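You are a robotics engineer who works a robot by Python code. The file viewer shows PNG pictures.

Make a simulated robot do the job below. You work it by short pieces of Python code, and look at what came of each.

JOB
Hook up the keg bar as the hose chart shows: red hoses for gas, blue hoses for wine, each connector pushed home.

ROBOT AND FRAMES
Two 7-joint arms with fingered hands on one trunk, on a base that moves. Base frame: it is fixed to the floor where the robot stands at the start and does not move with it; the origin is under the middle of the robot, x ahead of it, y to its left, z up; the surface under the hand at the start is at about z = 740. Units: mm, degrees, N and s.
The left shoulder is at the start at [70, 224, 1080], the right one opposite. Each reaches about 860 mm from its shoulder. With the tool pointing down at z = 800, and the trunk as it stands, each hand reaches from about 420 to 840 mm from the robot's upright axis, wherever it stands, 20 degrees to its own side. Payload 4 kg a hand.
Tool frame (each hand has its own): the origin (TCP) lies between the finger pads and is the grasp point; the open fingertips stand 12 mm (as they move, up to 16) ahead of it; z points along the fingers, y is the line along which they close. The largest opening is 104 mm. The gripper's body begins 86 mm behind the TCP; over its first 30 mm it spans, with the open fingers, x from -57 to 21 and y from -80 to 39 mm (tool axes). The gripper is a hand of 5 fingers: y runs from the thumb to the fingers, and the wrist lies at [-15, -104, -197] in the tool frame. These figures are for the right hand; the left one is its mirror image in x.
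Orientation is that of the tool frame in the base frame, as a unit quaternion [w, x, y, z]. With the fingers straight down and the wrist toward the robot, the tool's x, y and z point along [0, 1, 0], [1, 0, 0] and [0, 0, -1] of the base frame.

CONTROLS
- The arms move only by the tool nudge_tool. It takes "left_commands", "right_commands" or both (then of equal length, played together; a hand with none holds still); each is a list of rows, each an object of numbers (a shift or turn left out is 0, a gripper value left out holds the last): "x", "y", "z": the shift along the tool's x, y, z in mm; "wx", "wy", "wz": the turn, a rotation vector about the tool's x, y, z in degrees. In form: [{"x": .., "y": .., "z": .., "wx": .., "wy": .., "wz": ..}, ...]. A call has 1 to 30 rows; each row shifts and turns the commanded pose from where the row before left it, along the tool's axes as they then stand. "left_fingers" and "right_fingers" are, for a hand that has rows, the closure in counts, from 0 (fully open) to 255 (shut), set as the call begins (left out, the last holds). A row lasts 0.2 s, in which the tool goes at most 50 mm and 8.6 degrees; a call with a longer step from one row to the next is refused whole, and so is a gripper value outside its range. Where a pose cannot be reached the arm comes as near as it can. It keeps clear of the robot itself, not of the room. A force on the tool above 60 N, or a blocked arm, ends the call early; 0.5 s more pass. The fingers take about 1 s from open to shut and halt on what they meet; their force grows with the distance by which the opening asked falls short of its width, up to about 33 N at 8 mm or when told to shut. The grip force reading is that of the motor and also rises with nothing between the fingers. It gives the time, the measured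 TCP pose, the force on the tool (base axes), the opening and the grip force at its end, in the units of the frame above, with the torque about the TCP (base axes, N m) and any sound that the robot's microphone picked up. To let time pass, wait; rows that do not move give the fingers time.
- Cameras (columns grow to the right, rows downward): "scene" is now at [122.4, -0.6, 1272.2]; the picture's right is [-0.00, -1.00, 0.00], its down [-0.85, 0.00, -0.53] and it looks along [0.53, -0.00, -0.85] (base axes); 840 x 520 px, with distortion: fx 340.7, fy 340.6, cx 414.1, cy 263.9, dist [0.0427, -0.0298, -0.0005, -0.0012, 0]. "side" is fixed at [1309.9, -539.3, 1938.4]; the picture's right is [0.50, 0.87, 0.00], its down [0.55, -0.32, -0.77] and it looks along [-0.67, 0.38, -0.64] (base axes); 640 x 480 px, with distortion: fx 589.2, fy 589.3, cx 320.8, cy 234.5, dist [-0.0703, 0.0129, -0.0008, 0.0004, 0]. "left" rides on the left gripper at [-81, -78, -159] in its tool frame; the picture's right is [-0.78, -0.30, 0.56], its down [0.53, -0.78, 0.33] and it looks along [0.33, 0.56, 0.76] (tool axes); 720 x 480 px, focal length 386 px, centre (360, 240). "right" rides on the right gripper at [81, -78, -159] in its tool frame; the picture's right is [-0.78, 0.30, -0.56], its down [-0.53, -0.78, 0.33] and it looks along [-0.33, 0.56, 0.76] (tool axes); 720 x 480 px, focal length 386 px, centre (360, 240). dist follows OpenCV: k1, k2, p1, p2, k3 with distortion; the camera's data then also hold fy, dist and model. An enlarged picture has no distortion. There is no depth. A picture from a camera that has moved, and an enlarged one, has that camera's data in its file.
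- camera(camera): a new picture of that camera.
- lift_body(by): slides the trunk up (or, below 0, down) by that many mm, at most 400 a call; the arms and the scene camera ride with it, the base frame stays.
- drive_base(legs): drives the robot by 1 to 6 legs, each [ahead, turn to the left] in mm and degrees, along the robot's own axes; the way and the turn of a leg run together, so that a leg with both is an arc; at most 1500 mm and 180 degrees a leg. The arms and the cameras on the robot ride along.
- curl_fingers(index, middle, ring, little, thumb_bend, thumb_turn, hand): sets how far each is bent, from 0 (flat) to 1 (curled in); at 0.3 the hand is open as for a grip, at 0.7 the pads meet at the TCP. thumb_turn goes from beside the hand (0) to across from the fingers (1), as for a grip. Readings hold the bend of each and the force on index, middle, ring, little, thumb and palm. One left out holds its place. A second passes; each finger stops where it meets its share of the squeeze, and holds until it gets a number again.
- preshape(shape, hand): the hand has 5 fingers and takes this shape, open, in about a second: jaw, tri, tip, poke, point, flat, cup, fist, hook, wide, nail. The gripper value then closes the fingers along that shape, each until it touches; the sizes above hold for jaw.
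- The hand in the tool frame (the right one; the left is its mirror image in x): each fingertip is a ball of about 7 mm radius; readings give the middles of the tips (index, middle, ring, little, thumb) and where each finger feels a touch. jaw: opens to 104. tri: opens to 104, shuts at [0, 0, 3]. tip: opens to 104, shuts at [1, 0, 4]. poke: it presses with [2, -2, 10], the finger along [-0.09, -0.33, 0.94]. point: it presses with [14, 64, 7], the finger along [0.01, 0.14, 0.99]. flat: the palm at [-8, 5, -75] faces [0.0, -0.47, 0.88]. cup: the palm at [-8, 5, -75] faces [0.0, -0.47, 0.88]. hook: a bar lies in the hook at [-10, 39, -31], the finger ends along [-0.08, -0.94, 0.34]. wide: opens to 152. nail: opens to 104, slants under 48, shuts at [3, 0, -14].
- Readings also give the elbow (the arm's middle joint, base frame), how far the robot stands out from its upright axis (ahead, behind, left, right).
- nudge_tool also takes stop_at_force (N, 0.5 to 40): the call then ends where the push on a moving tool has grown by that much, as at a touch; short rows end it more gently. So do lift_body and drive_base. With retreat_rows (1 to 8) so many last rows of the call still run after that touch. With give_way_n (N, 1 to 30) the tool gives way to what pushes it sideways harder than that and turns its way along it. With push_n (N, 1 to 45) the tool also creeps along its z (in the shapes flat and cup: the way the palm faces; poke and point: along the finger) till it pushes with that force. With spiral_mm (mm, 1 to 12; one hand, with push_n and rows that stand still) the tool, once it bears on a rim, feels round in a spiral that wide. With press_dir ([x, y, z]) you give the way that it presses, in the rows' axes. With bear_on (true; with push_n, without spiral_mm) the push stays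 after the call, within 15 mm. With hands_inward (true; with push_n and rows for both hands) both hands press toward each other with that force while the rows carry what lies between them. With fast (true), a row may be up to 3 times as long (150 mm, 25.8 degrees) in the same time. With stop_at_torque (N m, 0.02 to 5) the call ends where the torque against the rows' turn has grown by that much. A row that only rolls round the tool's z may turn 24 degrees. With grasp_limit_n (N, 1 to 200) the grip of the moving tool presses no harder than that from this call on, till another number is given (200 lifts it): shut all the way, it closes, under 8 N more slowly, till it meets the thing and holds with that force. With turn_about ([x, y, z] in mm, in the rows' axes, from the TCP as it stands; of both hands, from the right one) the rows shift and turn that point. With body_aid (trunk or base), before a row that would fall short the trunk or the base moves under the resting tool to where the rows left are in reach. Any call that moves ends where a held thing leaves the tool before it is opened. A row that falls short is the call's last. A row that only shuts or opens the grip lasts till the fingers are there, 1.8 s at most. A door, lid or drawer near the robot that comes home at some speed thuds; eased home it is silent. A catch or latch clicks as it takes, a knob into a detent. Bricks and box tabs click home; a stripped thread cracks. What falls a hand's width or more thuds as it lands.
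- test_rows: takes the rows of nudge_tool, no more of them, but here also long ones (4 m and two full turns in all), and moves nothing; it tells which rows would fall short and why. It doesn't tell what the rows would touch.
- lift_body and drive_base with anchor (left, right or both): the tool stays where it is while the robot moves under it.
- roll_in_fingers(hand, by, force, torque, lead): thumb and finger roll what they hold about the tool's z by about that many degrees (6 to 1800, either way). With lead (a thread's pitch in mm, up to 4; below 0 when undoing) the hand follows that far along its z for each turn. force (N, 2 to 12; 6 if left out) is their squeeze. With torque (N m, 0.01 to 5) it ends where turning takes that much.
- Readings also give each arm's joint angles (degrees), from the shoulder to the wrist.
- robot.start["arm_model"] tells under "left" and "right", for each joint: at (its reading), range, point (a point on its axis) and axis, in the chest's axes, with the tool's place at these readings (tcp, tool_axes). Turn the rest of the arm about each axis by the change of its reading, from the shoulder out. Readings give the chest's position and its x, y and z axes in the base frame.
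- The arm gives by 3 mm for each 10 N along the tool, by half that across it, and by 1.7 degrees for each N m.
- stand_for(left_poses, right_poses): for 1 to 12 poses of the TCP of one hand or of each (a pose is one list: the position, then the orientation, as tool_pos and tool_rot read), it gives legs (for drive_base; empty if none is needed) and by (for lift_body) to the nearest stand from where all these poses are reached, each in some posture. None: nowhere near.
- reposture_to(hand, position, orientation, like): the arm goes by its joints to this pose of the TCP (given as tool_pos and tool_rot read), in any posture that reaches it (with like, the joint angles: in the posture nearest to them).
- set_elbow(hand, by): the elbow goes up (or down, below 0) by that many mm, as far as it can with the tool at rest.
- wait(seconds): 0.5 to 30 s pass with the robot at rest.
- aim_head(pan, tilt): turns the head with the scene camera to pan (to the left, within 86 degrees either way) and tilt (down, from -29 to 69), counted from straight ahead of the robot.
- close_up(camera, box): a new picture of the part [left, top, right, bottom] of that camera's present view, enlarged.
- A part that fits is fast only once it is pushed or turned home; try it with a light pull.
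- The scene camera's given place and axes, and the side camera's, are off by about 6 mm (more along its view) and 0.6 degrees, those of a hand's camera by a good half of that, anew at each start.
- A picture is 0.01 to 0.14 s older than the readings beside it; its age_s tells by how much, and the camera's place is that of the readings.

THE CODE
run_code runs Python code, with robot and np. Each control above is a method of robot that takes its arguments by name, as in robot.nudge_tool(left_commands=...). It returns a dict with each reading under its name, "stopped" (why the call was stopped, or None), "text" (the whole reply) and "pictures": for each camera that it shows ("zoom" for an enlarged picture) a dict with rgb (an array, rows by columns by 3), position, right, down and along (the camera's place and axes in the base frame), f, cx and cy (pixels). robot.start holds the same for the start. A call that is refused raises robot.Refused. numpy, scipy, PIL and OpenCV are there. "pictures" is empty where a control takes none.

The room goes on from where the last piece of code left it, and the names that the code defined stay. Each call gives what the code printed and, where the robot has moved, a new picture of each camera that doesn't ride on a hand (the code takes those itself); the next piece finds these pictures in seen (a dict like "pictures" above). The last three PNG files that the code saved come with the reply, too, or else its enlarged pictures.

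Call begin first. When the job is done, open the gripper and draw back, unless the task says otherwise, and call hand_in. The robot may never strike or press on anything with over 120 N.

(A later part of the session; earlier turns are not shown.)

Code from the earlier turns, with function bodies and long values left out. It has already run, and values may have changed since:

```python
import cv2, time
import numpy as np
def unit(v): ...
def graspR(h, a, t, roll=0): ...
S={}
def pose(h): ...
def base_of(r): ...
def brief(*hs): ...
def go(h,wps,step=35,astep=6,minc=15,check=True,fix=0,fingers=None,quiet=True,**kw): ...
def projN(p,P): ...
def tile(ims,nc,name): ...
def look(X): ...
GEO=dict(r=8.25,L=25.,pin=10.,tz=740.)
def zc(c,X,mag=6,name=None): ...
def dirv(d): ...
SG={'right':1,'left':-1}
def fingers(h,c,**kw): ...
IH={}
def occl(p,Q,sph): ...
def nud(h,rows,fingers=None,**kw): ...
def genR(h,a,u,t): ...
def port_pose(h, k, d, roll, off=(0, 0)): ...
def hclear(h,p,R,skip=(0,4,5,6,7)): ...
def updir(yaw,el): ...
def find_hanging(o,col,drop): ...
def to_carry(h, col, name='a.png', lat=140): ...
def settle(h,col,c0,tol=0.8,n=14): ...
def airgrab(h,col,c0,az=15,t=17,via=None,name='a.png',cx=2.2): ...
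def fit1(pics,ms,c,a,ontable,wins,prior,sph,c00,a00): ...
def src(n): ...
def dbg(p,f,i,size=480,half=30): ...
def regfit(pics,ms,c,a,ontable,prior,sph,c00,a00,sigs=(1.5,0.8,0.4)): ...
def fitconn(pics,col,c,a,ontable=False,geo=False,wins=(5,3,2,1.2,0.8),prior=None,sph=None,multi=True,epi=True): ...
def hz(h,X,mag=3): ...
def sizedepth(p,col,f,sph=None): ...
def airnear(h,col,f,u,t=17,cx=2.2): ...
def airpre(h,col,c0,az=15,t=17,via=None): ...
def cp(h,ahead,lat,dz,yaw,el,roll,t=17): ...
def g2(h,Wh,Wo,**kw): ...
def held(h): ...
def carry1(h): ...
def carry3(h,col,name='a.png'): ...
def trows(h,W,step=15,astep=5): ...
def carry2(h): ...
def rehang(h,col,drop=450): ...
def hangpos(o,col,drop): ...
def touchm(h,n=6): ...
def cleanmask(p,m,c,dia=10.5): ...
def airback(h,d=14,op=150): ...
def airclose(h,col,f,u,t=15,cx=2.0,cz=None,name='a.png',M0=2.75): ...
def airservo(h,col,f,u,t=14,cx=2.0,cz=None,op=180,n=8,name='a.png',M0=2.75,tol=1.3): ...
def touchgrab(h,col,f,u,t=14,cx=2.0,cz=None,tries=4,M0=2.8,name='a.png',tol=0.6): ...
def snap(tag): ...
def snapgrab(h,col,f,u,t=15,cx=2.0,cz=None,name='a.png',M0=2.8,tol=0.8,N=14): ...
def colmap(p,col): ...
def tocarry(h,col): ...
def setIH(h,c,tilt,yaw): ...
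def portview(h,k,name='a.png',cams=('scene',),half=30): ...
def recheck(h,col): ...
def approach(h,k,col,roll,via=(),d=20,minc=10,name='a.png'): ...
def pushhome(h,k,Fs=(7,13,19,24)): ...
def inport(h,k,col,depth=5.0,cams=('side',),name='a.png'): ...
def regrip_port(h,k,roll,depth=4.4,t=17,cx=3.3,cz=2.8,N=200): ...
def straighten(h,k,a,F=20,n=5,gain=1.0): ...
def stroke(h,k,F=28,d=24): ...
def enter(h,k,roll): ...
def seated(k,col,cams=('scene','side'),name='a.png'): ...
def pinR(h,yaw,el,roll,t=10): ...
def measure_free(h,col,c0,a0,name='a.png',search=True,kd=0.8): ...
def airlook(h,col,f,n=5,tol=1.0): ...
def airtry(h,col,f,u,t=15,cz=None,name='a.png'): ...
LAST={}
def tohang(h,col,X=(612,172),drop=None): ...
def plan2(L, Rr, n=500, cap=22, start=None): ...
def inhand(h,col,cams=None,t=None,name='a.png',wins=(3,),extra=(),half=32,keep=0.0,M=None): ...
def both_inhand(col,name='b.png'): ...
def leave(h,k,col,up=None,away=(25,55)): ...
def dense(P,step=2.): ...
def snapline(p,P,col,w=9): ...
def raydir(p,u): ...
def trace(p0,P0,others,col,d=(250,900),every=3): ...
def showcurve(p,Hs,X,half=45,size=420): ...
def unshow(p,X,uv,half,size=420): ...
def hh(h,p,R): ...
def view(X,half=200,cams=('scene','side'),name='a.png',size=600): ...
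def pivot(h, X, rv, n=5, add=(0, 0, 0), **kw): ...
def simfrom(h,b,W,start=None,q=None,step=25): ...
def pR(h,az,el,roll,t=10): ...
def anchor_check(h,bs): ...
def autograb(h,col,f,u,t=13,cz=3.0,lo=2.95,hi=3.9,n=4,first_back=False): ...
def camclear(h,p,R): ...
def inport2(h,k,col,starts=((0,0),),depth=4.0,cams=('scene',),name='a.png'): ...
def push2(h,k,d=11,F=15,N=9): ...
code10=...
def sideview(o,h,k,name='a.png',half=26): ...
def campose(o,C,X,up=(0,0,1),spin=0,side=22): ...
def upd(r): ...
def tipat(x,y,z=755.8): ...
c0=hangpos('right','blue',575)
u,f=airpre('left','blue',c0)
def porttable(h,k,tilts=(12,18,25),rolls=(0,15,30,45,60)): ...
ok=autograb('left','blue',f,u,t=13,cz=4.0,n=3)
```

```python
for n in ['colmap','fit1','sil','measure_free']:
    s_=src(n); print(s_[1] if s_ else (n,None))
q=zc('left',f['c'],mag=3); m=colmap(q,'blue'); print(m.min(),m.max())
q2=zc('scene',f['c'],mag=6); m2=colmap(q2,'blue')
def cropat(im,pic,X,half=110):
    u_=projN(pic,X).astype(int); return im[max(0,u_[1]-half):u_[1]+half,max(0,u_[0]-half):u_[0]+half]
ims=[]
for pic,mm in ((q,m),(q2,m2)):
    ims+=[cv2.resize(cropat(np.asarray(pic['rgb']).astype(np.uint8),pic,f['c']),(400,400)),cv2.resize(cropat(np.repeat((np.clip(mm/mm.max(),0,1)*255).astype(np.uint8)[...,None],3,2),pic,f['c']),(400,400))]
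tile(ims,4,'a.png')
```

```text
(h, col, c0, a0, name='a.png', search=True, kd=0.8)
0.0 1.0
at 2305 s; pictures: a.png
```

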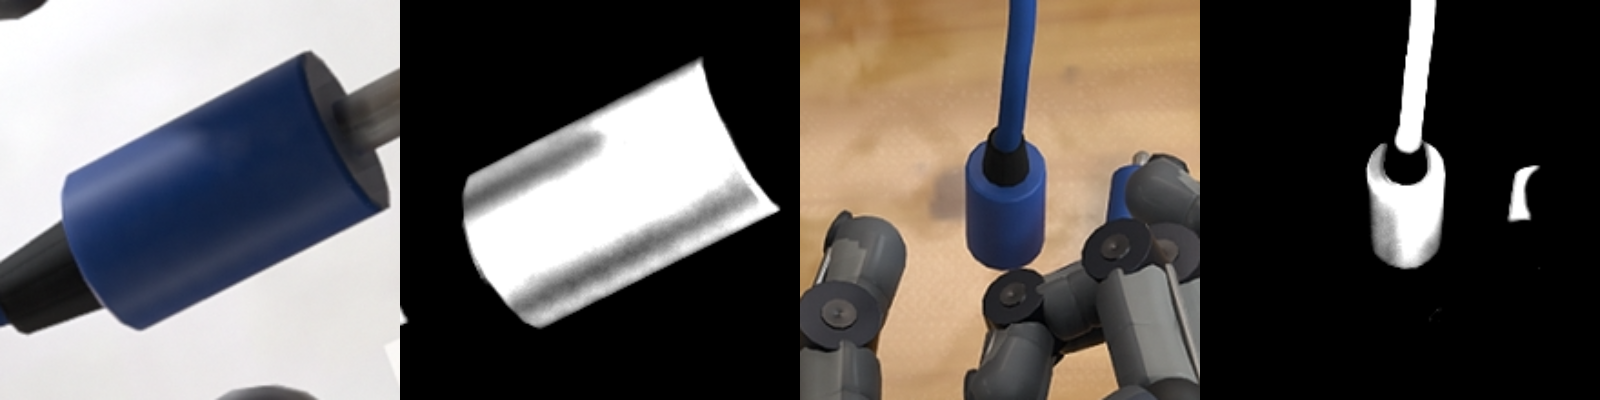

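```python
import re,glob
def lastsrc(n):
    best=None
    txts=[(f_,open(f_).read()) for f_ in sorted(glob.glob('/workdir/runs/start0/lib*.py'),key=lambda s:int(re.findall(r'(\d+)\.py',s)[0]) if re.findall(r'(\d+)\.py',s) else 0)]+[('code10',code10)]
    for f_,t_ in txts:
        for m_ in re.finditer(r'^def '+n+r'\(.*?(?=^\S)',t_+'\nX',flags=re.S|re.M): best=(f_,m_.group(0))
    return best
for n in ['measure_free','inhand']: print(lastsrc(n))
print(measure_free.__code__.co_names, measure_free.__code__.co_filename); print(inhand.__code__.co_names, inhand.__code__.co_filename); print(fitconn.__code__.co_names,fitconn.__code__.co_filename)
```

```text
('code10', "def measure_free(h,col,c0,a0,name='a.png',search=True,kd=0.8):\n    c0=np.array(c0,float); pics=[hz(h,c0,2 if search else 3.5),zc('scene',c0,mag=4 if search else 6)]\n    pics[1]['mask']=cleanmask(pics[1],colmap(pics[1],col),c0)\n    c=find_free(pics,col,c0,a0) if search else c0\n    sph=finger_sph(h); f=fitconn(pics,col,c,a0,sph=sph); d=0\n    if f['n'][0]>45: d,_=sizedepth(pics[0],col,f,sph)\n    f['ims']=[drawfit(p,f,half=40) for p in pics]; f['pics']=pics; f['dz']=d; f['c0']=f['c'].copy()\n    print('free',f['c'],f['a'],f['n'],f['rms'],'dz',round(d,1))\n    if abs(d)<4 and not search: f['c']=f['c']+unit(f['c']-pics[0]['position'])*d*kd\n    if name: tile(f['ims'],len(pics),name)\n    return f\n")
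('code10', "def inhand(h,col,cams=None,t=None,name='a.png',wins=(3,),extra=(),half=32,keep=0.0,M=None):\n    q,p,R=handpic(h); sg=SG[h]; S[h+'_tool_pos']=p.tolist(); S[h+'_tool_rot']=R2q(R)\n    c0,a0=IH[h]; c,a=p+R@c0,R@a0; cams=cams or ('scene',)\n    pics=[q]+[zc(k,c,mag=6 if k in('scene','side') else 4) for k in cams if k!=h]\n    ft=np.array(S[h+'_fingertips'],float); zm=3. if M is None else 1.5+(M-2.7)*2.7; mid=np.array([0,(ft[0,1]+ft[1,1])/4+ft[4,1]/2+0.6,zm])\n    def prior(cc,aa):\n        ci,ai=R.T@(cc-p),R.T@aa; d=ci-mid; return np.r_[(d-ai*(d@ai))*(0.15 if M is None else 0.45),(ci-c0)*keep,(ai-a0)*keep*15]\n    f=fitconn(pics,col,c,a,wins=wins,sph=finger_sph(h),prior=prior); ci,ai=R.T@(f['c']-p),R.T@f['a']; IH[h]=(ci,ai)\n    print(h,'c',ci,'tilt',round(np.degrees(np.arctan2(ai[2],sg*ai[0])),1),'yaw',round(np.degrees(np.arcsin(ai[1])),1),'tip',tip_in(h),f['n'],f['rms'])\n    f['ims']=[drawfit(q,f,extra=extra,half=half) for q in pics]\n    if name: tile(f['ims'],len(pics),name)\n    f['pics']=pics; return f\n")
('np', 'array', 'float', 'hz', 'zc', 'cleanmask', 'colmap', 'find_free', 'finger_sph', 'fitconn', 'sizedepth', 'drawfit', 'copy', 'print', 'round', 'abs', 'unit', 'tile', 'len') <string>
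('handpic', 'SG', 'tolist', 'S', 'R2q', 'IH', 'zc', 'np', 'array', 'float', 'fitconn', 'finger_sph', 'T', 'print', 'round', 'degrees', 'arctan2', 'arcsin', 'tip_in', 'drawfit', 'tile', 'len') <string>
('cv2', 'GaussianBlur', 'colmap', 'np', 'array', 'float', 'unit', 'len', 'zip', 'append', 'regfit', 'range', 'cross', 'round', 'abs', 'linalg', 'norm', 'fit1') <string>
at 2305 s; pictures: none, as the robot has not moved
```

```python
patch='''
if '_occl0' not in globals(): _occl0=occl; _fitconn0=fitconn
CURCOL=['red']
def occl(p,Q,sp):
    o=_occl0(p,Q,sp)
    if CURCOL[0]=='blue' and len(sp[1])==4 and abs(sp[1][0]-5.3)<1e-6 and len(Q):
        c=sp[2]; a=unit(c-sp[0][0]); fc=c+a*GEO['L']/2; v=unit(np.array(p['position'])-fc)
        if v@a>0.04:
            k=p['f']/((c-p['position'])@p['along']); u0=projN(p,fc); d=projN(p,fc+a)-u0; d=d/np.linalg.norm(d)
            o=o|((Q-u0)@d>-(GEO['r']*(v@a)+1.0)*k*0.6)
    return o
def fitconn(pics,col,*a,**kw):
    CURCOL[0]=col; return _fitconn0(pics,col,*a,**kw)
'''
exec(patch); code10+=patch
g=measure_free('left','blue',f['c'],[0,0,-1],name='a.png',search=False)
g=measure_free('left','blue',g['c'],g['a'],name='b.png',search=False)
```

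```text
free [ 608.91  194.96 1010.07] [-0.04 -0.02 -1.  ] [51, 55] (0.3, 0.165, 0.71, [0.4]) dz 6.3
free [ 608.73  195.16 1010.07] [-0.05  0.02 -1.  ] [49, 59] (0.46, 0.167, 0.53, [0.7]) dz 5.7
at 2305 s; pictures: a.png, b.png
```

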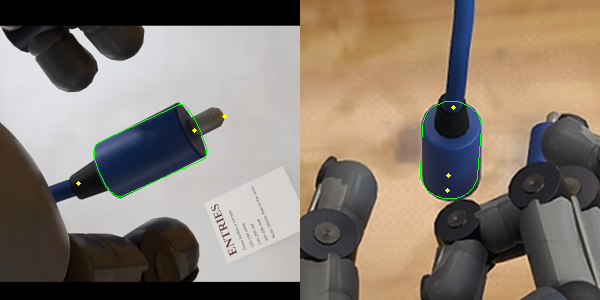

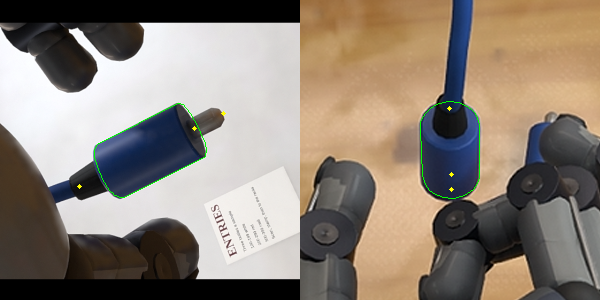

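```python
patch='''
def airlook(h,col,f,n=4,tol=1.0):
    last=None
    for i in range(n):
        nud(h,[{}]*3,183); nud(h,[{}]*2,150); upd(robot.wait(seconds=1.2))
        g=measure_free(h,col,f['c'],f['a'],name=None,search=False)
        good=min(g['n'])>30 and g['rms'][1]<(0.17 if col=='red' else 0.195)
        if good and last is not None and np.linalg.norm(g['c0']-last['c0'])<tol and np.linalg.norm(g['a']-last['a'])<0.08:
            return dict(g,c=(g['c']+last['c'])/2,a=unit(g['a']+last['a']),ok=True)
        last=g if good else None
        if good: f=g
    return dict(g,ok=False)
'''
exec(patch); code10+=patch
g['a']=unit(g['a']+np.array([0,0,-1.]))
ok=snapgrab('left','blue',g,u,t=13,cz=3.6); print(ok); touchm('right',2)
```

```text
touch z [4.  2.9 3.4] M 3.45 dz [ 1.  -0.5  1.3] dx [-0.4  0.1 -0.6] x [-8.3  8.9 -0. ] y [ 5.   5.7 -9.7] gap 9.0 F [7.8, 6.5, 14.2]
True
   touch z [5.  5.  5.1] M 5.03 dz [0.5 1.6 2.5] dx [-0.6  4.2  1.3] x [ 8.6 -5.8 -0.4] y [ 3.6  7.8 -7.5] gap 7.4 F [6.3, 4.3, 9.1]
at 2311 s; pictures: scene, side, a.png
```

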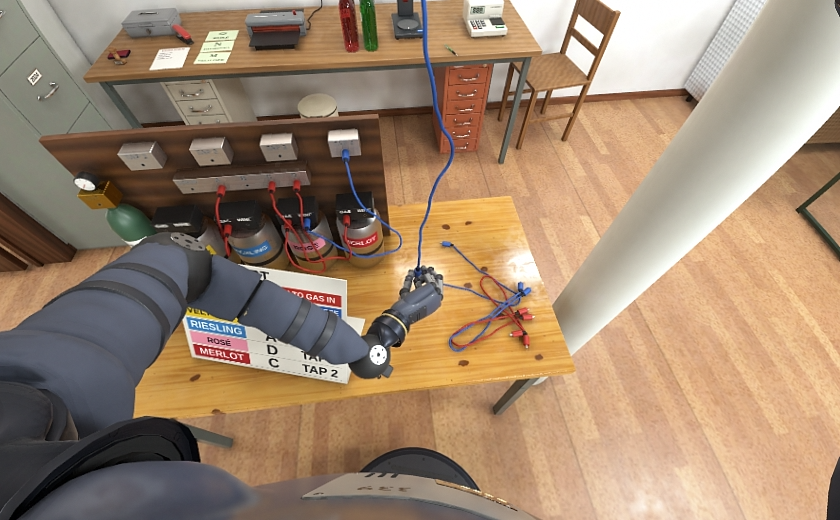

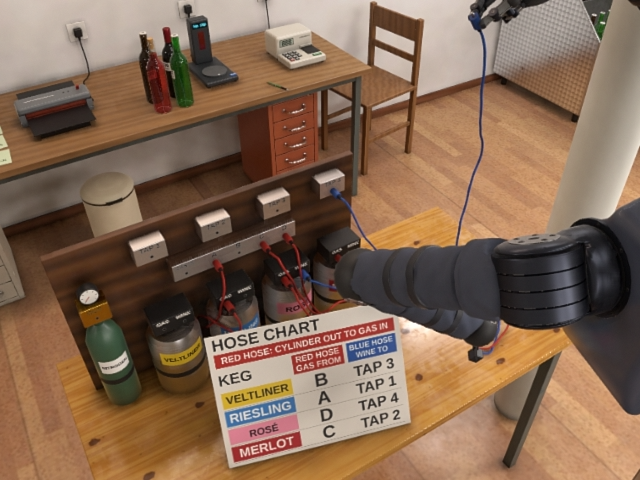

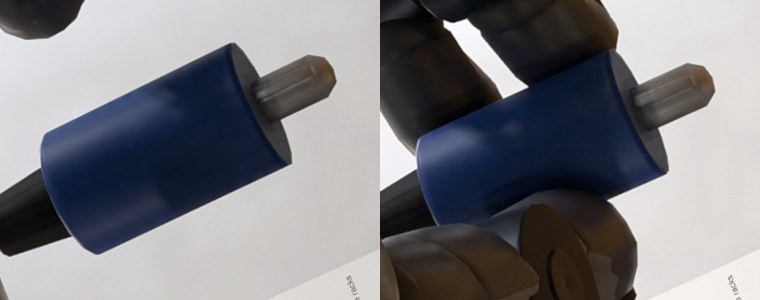

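```python
ok=tocarry('left','blue'); print(ok)
```

```text
touch z [4.  2.8 3.8] M 3.57 dz [-0.6 -1.4  1.7] dx [ 0.7  0.1 -0.8] x [-8.   9.2 -0.2] y [  5.8   5.8 -10.2] gap 7.9 F [8.3, 5.3, 13.6]
   touch z [5.4 5.1 4.8] M 5.12 dz [0.9 2.6 1.7] dx [-0.9  4.5 -0.4] x [ 8.1 -4.9  0.8] y [ 5.   7.9 -8.2] gap 8.0 F [6.4, 4.8, 8.8]
   touch z [4.3 2.8 4.4] M 3.85 dz [ 0.2 -0.4  1.3] dx [ 1.5  0.5 -1.4] x [-8.6  8.  -0.3] y [  4.    5.8 -10.7] gap 7.4 F [7.3, 7.7, 15.0]
   touch z [5.2 4.6 5. ] M 4.95 dz [1.3 1.8 2.5] dx [-0.2  2.   1. ] x [ 7.1 -6.6  0. ] y [ 4.1  8.4 -8. ] gap 8.7 F [6.5, 4.1, 8.6]
   gap 7.4 F [7.4, 7.6, 0.0, 0.0, 14.9, 0.0] d [[0.8, -4.6, -0.3], [0.7, -4.0, -0.2], [-0.7, 5.1, 1.1]] touch [[-9.3, 3.6, 3.8], [8.2, 6.5, 3.0], [0.4, -11.2, 4.2]]
   gap 8.7 F [6.6, 4.1, 0.0, 0.0, 8.7, 0.0] d [[-0.3, -4.4, 1.1], [2.5, -3.9, 3.5], [0.9, 4.8, 1.9]] touch [[7.0, 3.3, 5.0], [-6.1, 7.5, 6.3], [-0.1, -8.1, 4.4]]
left c [-0.82 -2.13  4.65] tilt 8.3 yaw -8.8 tip [-22.28  -5.49   7.79] [32, 9] (0.1, 0.113, 0.62, [2.8])
right c [ 4.84 -2.21  7.87] tilt -0.8 yaw -17.8 tip [25.74 -8.93  7.57] [25, 32] (0.35, 0.104, 0.39, [-0.1])
True
at 2333 s; pictures: scene, side, a.png
```

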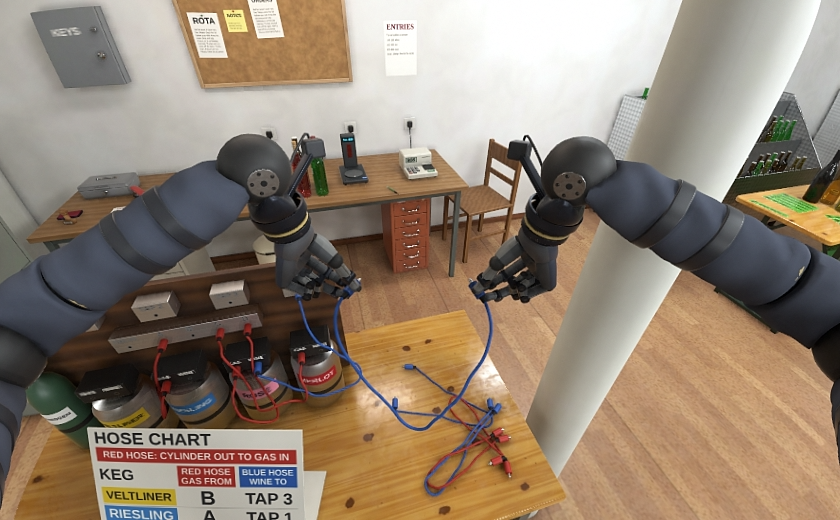

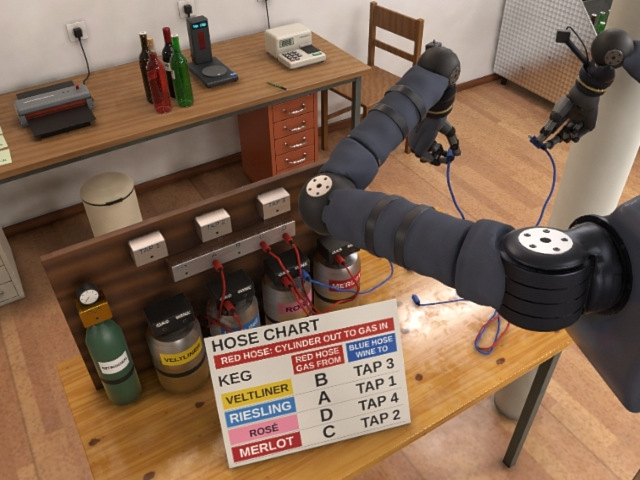

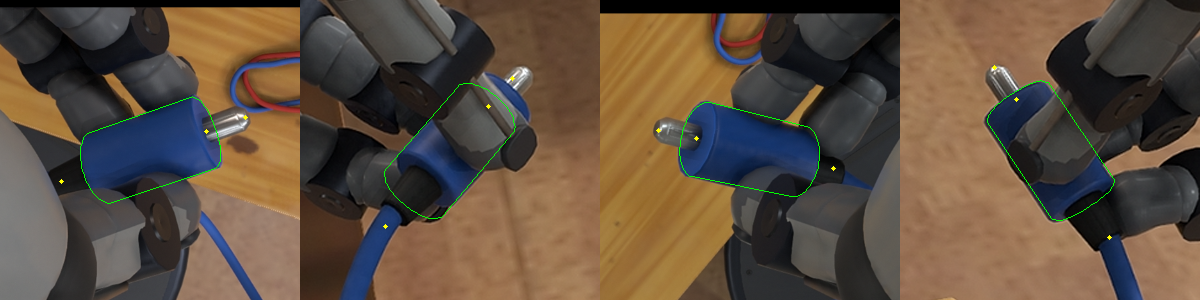

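```python
patch=lastsrc('tohang')[1].replace("top=1470 if col=='red' else 1560","top=1470 if col=='red' else 1590").replace("(445 if col=='red' else 545)","(445 if col=='red' else 562)")
exec(patch); code10+='\n'+patch
u=tohang('right','blue',X=(612,192)); print(u); touchm('left',3)
c0=pose('right')[0].copy(); print(c0)
```

```text
[heard] thud
STOPPED stopped in row 30 (right hand): the held thing left the tool; the commanded pose is now the measured one
   no touch
   touch z [3.9 3.8 3.6] M 3.77 dz [-0.2  0.6  0.5] dx [ 1.1  0.7 -0.7] x [-9.   8.2  0.4] y [  3.9   5.6 -11. ] gap 7.1 F [7.3, 7.9, 14.9]
[0.3, -0.3, -1.1] [0.1, 0.5, -0.7]
PROBLEM
None
   touch z [3.9 3.3 4.4] M 3.89 dz [-0.2  0.1  1. ] dx [1.  0.5 0.1] x [-9.1  8.  -0.1] y [  3.6   4.8 -11.6] gap 7.1 F [7.7, 7.6, 15.2]
[ 636.4  329.7 1188. ]
at 2344 s; pictures: scene, side
```

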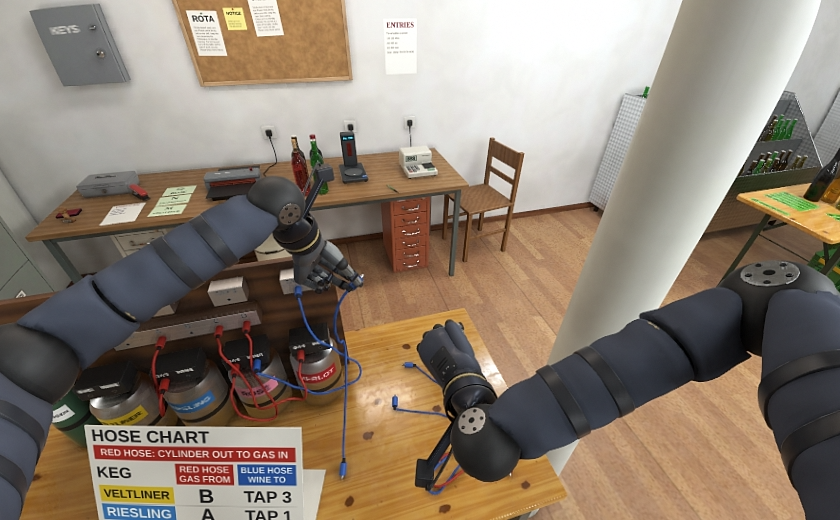

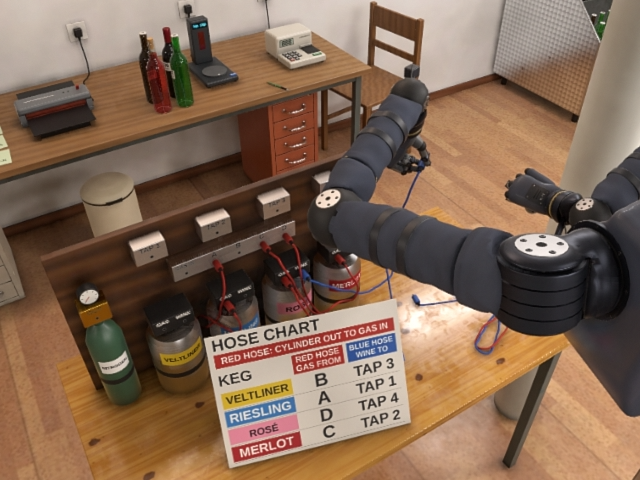

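```python
b=base_of(S); hd=b[2]%360; o='left'; h='right'
fingers(h,150); u=dirv(hd-SG[h]*15); Rtd=genR(h,[0,0,-1],u,14)
go(h,[(np.array([720,330,1120.]),Rtd)],minc=25)
Ro=graspR(o,updir(hd+SG[o]*90,42),12,SG[o]*10); po=np.array([612,215,1590.])+dirv(hd+SG[o]*90)*18
r=go(o,[(np.array([560,170,1340.]),graspR(o,updir(hd+SG[o]*55,25),12,SG[o]*28)),(np.array([590,205,1450.]),graspR(o,updir(hd+SG[o]*70,35),12,SG[o]*20)),(po,Ro)],step=12,astep=4,minc=25,stop_at_force=3); touchm(o,2); upd(robot.wait(seconds=2))
c0=hangpos(o,'blue',570); print(c0)
```

```text
touch z [4.4 3.2 4.4] M 4.00 dz [ 0.1 -0.8  1.6] dx [ 1.1  1.  -0.5] x [-8.6 10.4  1.8] y [  3.8   6.2 -10.6] gap 6.5 F [7.0, 7.4, 14.3]
guess [ 605.53  206.76 1020.6 ] blobs [array([ 615.,  195., 1021.]), array([ 620.,  221., 1021.]), array([ 544.,  267., 1021.]), array([ 708.,   28., 1021.])]
[ 614.89  195.09 1020.6 ]
at 2369 s; pictures: scene, side, 3498_zoom.png
```

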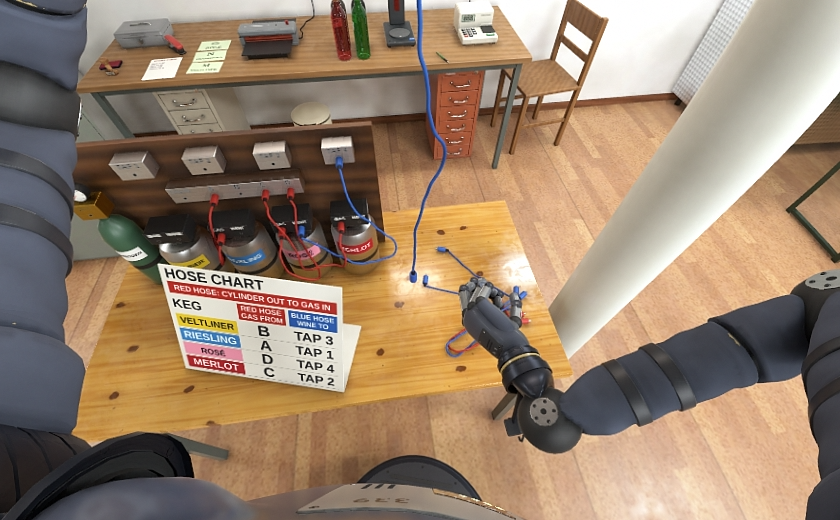

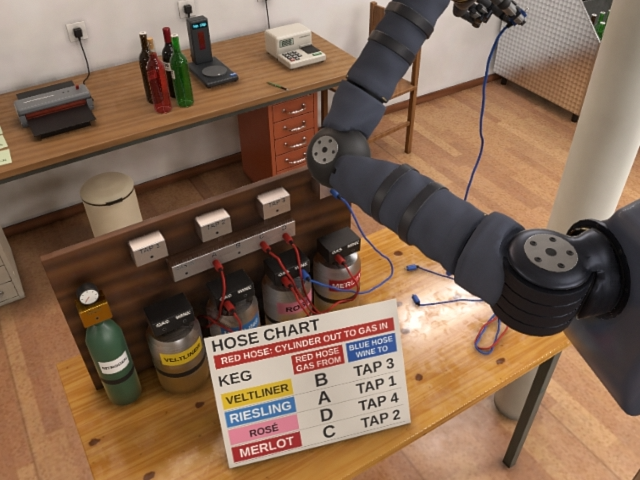

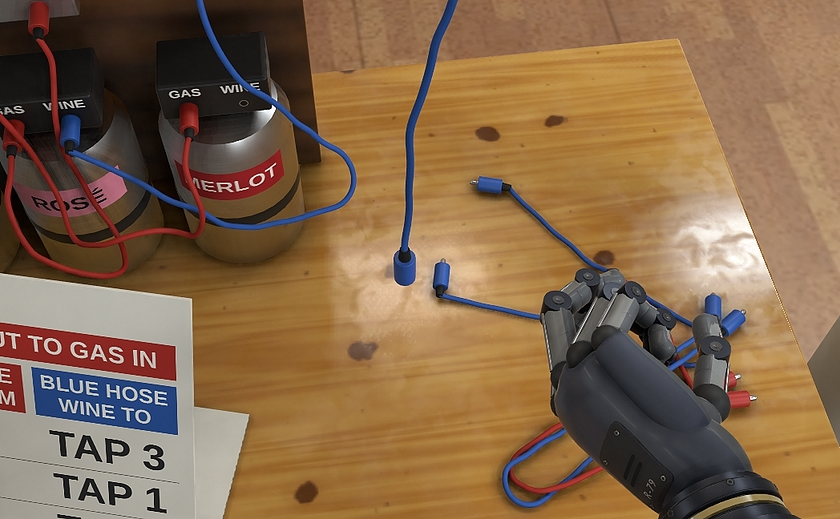

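```python
u,f=airpre('right','blue',c0,via=[]); tile(f['ims'],2,'c.png')
ok=autograb('right','blue',f,u,t=13,cz=2.6,n=3); print(ok); touchm('left',2)
```

```text
settled after 2
free [ 606.48  196.37 1014.22] [-0.05  0.01 -1.  ] [72, 75] (0.41, 0.145, 0.14, [-0.5]) dz 7.1
free [ 605.68  196.63 1013.01] [-0.04 -0.   -1.  ] [52, 54] (0.18, 0.145, 0.23, [-0.8]) dz 3.4
free [ 605.65  196.63 1013.03] [-0.03 -0.   -1.  ] [53, 55] (0.19, 0.144, 0.2, [-0.8]) dz 3.5
   touch z [4.  0.  2.4] M 2.15 dz [ 0.2 -2.8 -0.8] dx [-0.9 -0.2  0.6] x [ 8.8 -7.9  1. ] y [ 6.   7.1 -8.6] gap 10.2 F [8.0, 4.5, 13.1]
   touch z [4.1 0.  1.8] M 1.99 dz [ 0.2 -2.8 -1.2] dx [-0.4 -0.2  0.2] x [ 9.3 -7.9  1. ] y [ 5.8  7.1 -9.3] gap 10.2 F [8.1, 4.6, 13.0]
try 0 cz 2.6 M 1.99
free [ 605.56  196.04 1013.07] [-0.04 -0.   -1.  ] [53, 55] (0.19, 0.139, 0.22, [-0.8]) dz 3.2
free [ 606.65  197.73 1012.57] [-0.05 -0.   -1.  ] [52, 56] (0.18, 0.137, 0.23, [-0.8]) dz 3.3
free [ 606.17  197.98 1012.52] [-0.05 -0.   -1.  ] [53, 55] (0.22, 0.145, 0.27, [-0.8]) dz 3.5
   touch z [3.1 2.8 1. ] M 2.29 dz [-1.5 -1.6 -2.2] dx [ 0.5  0.3 -0.3] x [ 9.1 -8.9 -0.2] y [ 7.   4.2 -8.7] gap 9.6 F [6.7, 7.1, 13.2]
   touch z [2.1 2.8 0.9] M 1.95 dz [-2.  -1.6 -1.9] dx [ 0.9  0.3 -0.3] x [ 9.1 -8.9 -0.6] y [ 6.2  3.9 -9.8] gap 9.9 F [6.5, 7.4, 13.3]
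try 1 cz 3.4 M 1.95
free [ 607.61  197.56 1012.63] [-0.04 -0.01 -1.  ] [54, 54] (0.18, 0.143, 0.22, [-1.3]) dz 3.6
free [ 607.56  197.58 1012.66] [-0.04 -0.01 -1.  ] [54, 55] (0.18, 0.141, 0.21, [-1.3]) dz 3.6
   touch z [2.  2.1 1.2] M 1.76 dz [-1.9 -1.3 -0.9] dx [0.2 0.3 1.2] x [ 7.8 -8.   1. ] y [ 7.1  5.9 -8.9] gap 11.0 F [6.0, 6.0, 11.9]
   touch z [2.5 2.1 1. ] M 1.89 dz [-1.4 -1.3 -1.1] dx [0.2 0.  1.1] x [ 7.8 -8.3  0.9] y [ 7.   6.2 -8.9] gap 11.0 F [6.0, 5.9, 11.9]
try 2 cz 4.2 M 1.89
False
   touch z [4.  4.5 4.3] M 4.27 dz [0.  0.6 1.5] dx [ 0.4  1.7 -0.6] x [-8.6 10.2  0.6] y [  2.8   5.  -11.1] gap 6.8 F [8.0, 7.0, 15.0]
at 2433 s; pictures: scene, side, c.png, b.png, a.png
```

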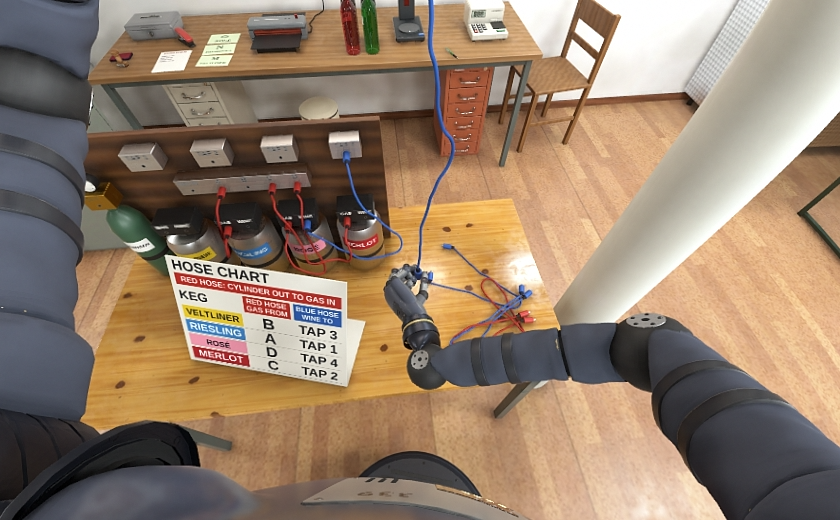

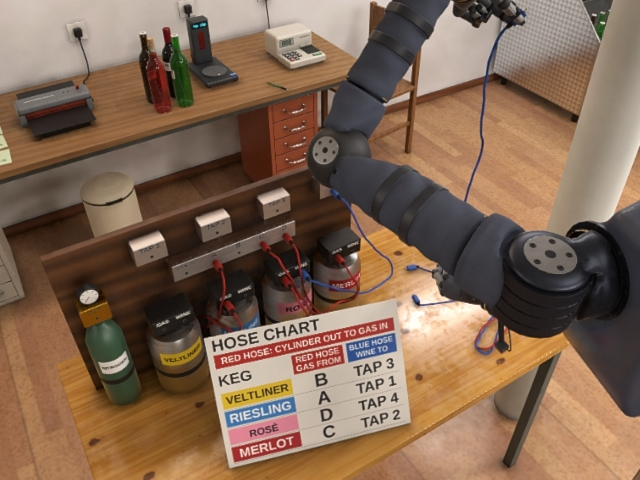

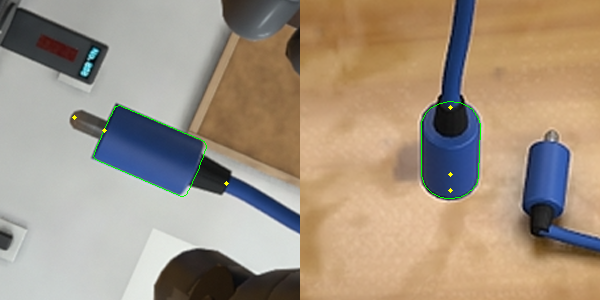

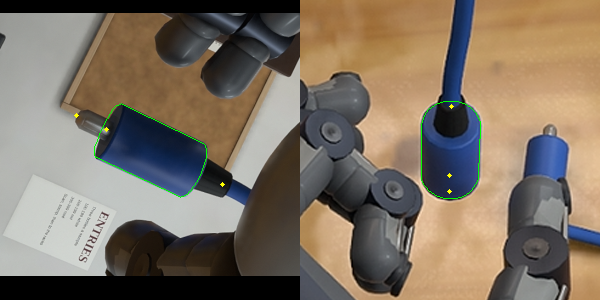

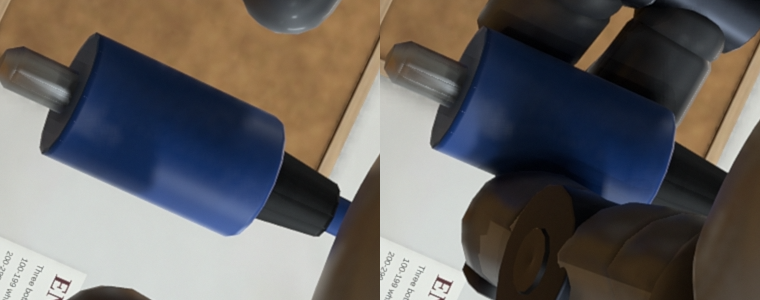

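```python
patch=lastsrc('measure_free')[1].replace("kd=0.8","kd=0.0"); exec(patch); code10+='\n'+patch
f=LAST['g']; f=dict(f,c=f['c0'])
ok=autograb('right','blue',f,u,t=14,cz=3.0,n=2,first_back=True); print(ok); touchm('left',2)
```

```text
free [ 606.57  197.42 1013.01] [-0.04 -0.01 -1.  ] [55, 54] (0.2, 0.151, 0.22, [-1.6]) dz 4.5
free [ 609.03  196.65 1013.4 ] [-0.04 -0.   -1.  ] [53, 55] (0.17, 0.141, 0.21, [-1.4]) dz 4.1
free [ 609.13  196.66 1013.37] [-0.03 -0.   -1.  ] [55, 55] (0.21, 0.147, 0.24, [-1.4]) dz 4.4
   touch z [4.7 1.9 4.2] M 3.61 dz [ 1.2 -0.9  1.1] dx [-0.7 -0.5  0.1] x [ 7.  -8.1 -0. ] y [ 5.7  5.9 -9.8] gap 10.8 F [6.3, 5.8, 11.9]
   touch z [5.1 2.1 4. ] M 3.72 dz [ 1.6 -0.7  0.9] dx [-0.6 -0.2 -0. ] x [ 7.1 -7.8 -0.1] y [  6.1   6.3 -10.2] gap 10.8 F [6.2, 6.1, 12.0]
try 0 cz 3.0 M 3.72
True
   touch z [4.2 4.6 4.2] M 4.28 dz [-0.8  0.4  1.2] dx [ 0.   0.2 -0.1] x [-8.4  9.6  1.2] y [  4.4   6.3 -10.3] gap 5.1 F [7.6, 7.9, 15.5]
at 2459 s; pictures: scene, side, b.png, a.png
```

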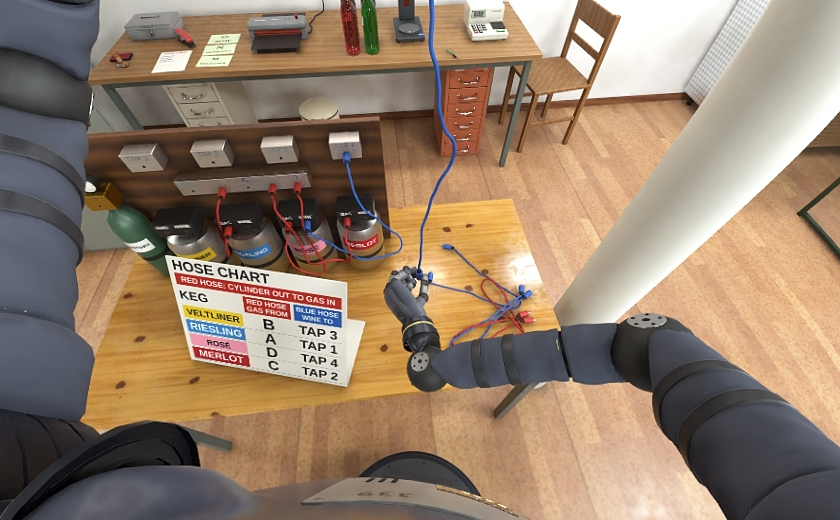

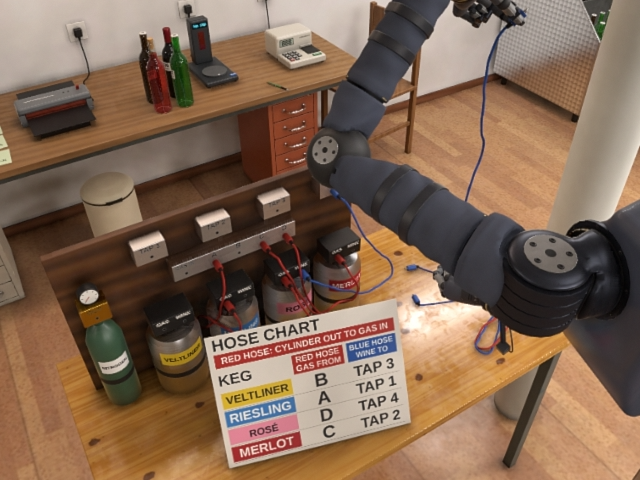

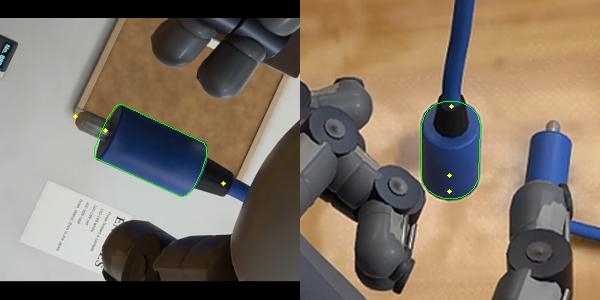

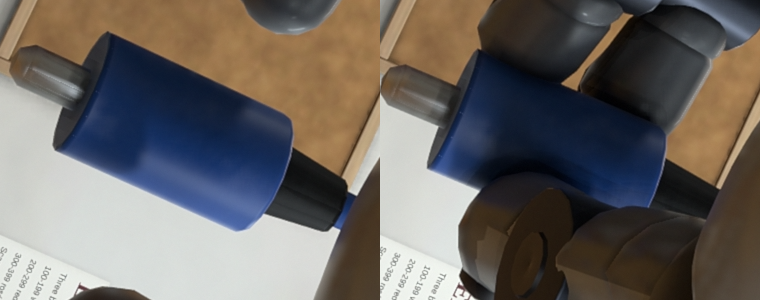

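```python
ok=tocarry('right','blue'); print(ok)
if ok:
    u=tohang('left','blue',X=(612,180)); print(u); touchm('right',3)
    c0=pose('left')[0].copy(); print(c0)
```

```text
touch z [4.4 4.  3.9] M 4.10 dz [0.1 0.2 0.9] dx [0.9 1.6 0.6] x [-8.2  9.4  1.1] y [  3.9   4.7 -11.5] gap 6.8 F [7.9, 6.8, 14.7]
   touch z [4.8 2.4 4.2] M 3.82 dz [ 1.2 -1.5  1.1] dx [-0.5  0.2  0.3] x [ 7.9 -8.8  0.2] y [ 5.   6.4 -9.8] gap 9.8 F [6.6, 6.4, 12.9]
   touch z [4.8 4.2 4.4] M 4.45 dz [0.9 0.4 1.7] dx [ 0.4  1.1 -0.2] x [-8.2  8.8  1.2] y [  3.7   5.4 -10. ] gap 6.4 F [6.3, 7.8, 14.1]
   touch z [5.3 3.2 4.1] M 4.20 dz [ 1.7 -0.8  1. ] dx [-0.8 -0.  -0.1] x [ 7.6 -9.  -0.2] y [ 5.2  6.6 -8.8] gap 9.8 F [6.3, 6.2, 12.3]
   gap 6.4 F [6.3, 7.8, 0.1, 0.0, 14.0, 0.0] d [[-0.7, -4.3, -0.4], [-0.4, -5.3, -0.1], [-0.2, 4.8, 1.9]] touch [[-8.7, 4.5, 3.7], [7.4, 5.4, 3.7], [1.2, -9.9, 4.6]]
   gap 9.8 F [6.3, 6.3, 0.0, 0.0, 12.3, 0.0] d [[-0.6, -5.5, 1.7], [-0.1, -4.5, -1.2], [-0.6, 5.3, 1.0]] touch [[7.8, 4.7, 5.3], [-9.1, 6.0, 2.8], [-0.7, -8.8, 4.1]]
left c [-0.71 -2.23  3.55] tilt 9.3 yaw -6.3 tip [-22.25  -4.63   7.07] [35, 23] (0.19, 0.049, 0.1, [-1.2])
right c [-0.09 -1.74  5.15] tilt 15.7 yaw -2.4 tip [21.02 -2.64 11.09] [20, 18] (0.27, 0.104, 0.91, [-2.6])
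True
   touch z [3.1 4.2 3.9] M 3.73 dz [-1.  -0.3  1.3] dx [ 0.9 -0.5 -1.6] x [-8.9  8.9  0.9] y [ 3.9  5.4 -9.9] gap 6.5 F [6.8, 7.5, 14.3]
   touch z [5.3 3.3 4.1] M 4.23 dz [ 1.3 -0.7  1. ] dx [-1.3 -0.4  0.5] x [ 7.7 -9.4  0.4] y [ 4.1  6.2 -8.6] gap 9.8 F [6.2, 6.3, 12.3]
[-0.5, 0.6, -0.5] [-0.8, 0.1, -0.5]
   touch z [4.5 4.2 3.1] M 3.93 dz [ 1.2 -0.3  0.1] dx [ 0.7  1.1 -0.4] x [-8.4 10.5  2.1] y [  4.1   5.3 -11.2] gap 6.5 F [6.7, 8.3, 15.0]
   touch z [4.9 2.8 3.7] M 3.80 dz [ 0.9 -1.7  0.6] dx [-0.1  0.   0. ] x [ 8.9 -8.4 -0.1] y [ 4.   6.3 -9. ] gap 9.8 F [6.2, 6.3, 12.2]
[0.8, -0.4, -0.4] [0.5, 0.3, -0.9]
[-1.   -0.02  0.  ]
   touch z [5.  3.1 3.8] M 3.94 dz [ 1.  -1.4  0.7] dx [-0.4 -1.   0.2] x [ 8.6 -9.4  0.1] y [ 5.1  5.9 -8.7] gap 9.8 F [6.3, 6.4, 12.2]
[ 612.1  180.1 1036.7]
at 2500 s; pictures: scene, side, a.png
```

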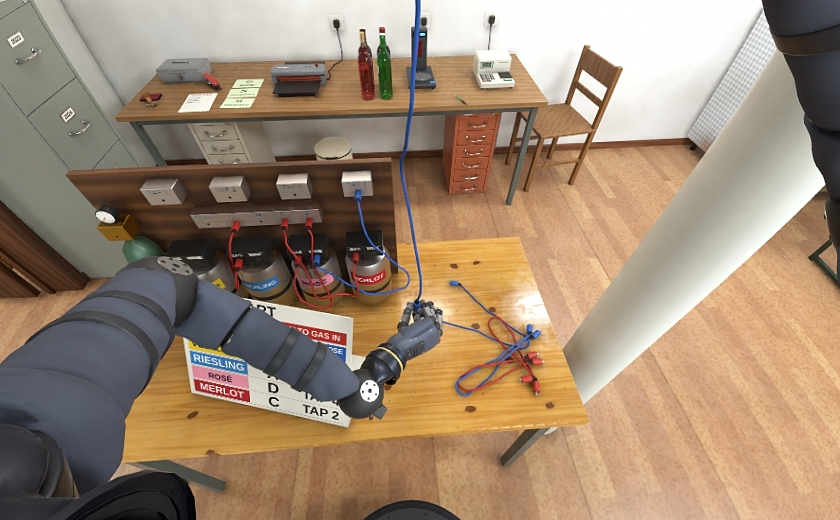

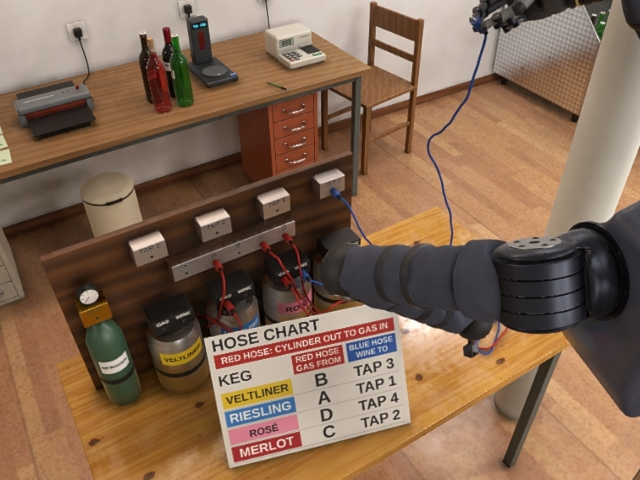

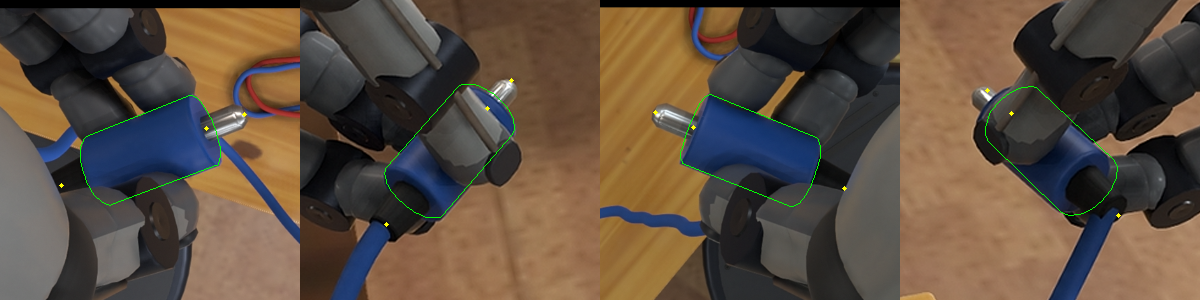

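```python
p,R=pose('right'); go('right',[(p+[0,0,12],R)],step=6)
airback('left',50); upd(robot.wait(seconds=2)); look(c0); settle('left','blue',c0,n=6)
f=measure_free('left','blue',c0-[0,0,5],[0,0,-1],name='c.png')
ok=autograb('left','blue',f,u,t=18,cz=3.2,n=2,lo=2.8,hi=3.6); print(ok); touchm('right',2)
```

```text
settled after 2
free [ 607.39  168.1  1021.49] [-0.06  0.08 -1.  ] [70, 65] (0.35, 0.164, 0.34, [0.3]) dz 5.7
free [ 603.81  168.44 1023.2 ] [-0.2   0.14 -0.97] [64, 51] (0.26, 0.171, 0.1, [0.2]) dz 1.3
free [ 603.8   168.45 1023.09] [-0.18  0.13 -0.97] [67, 52] (0.28, 0.17, 0.19, [0.1]) dz 1.5
   touch z [1.9 1.1 1.9] M 1.64 dz [-2.1 -1.4 -0.7] dx [-0.2  0.4 -0.1] x [-8.9  9.1 -0.1] y [  4.    5.4 -10. ] gap 8.4 F [6.7, 5.4, 13.2]
   touch z [1.9 1.5 1.9] M 1.77 dz [-2.1 -1.5 -0.6] dx [-0.6 -0.1  0. ] x [-9.3  8.6 -0. ] y [  3.8   5.3 -10. ] gap 7.9 F [6.6, 5.3, 12.8]
try 0 cz 3.2 M 1.77
free [ 603.65  169.32 1023.03] [-0.3   0.04 -0.95] [37, 73] (0.58, 0.211, 0.82, [0.1]) dz 0
free [ 603.52  169.45 1023.55] [-0.34  0.05 -0.94] [35, 69] (0.46, 0.213, 0.39, [-0.0]) dz 0
free [ 603.7   169.32 1023.11] [-0.31  0.04 -0.95] [36, 67] (0.51, 0.213, 0.82, [0.0]) dz 0
free [ 603.6   169.33 1023.29] [-0.32  0.04 -0.95] [35, 65] (0.45, 0.213, 0.54, [0.1]) dz 0
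no fit
False
   touch z [6.1 3.1 4. ] M 4.38 dz [ 2.3 -1.   0.5] dx [-0.6  1.3 -0.5] x [ 8.2 -7.8  0.8] y [ 5.3  7.  -9.2] gap 8.6 F [7.3, 5.7, 12.4]
at 2545 s; pictures: scene, side, c.png, a.png, b.png
```

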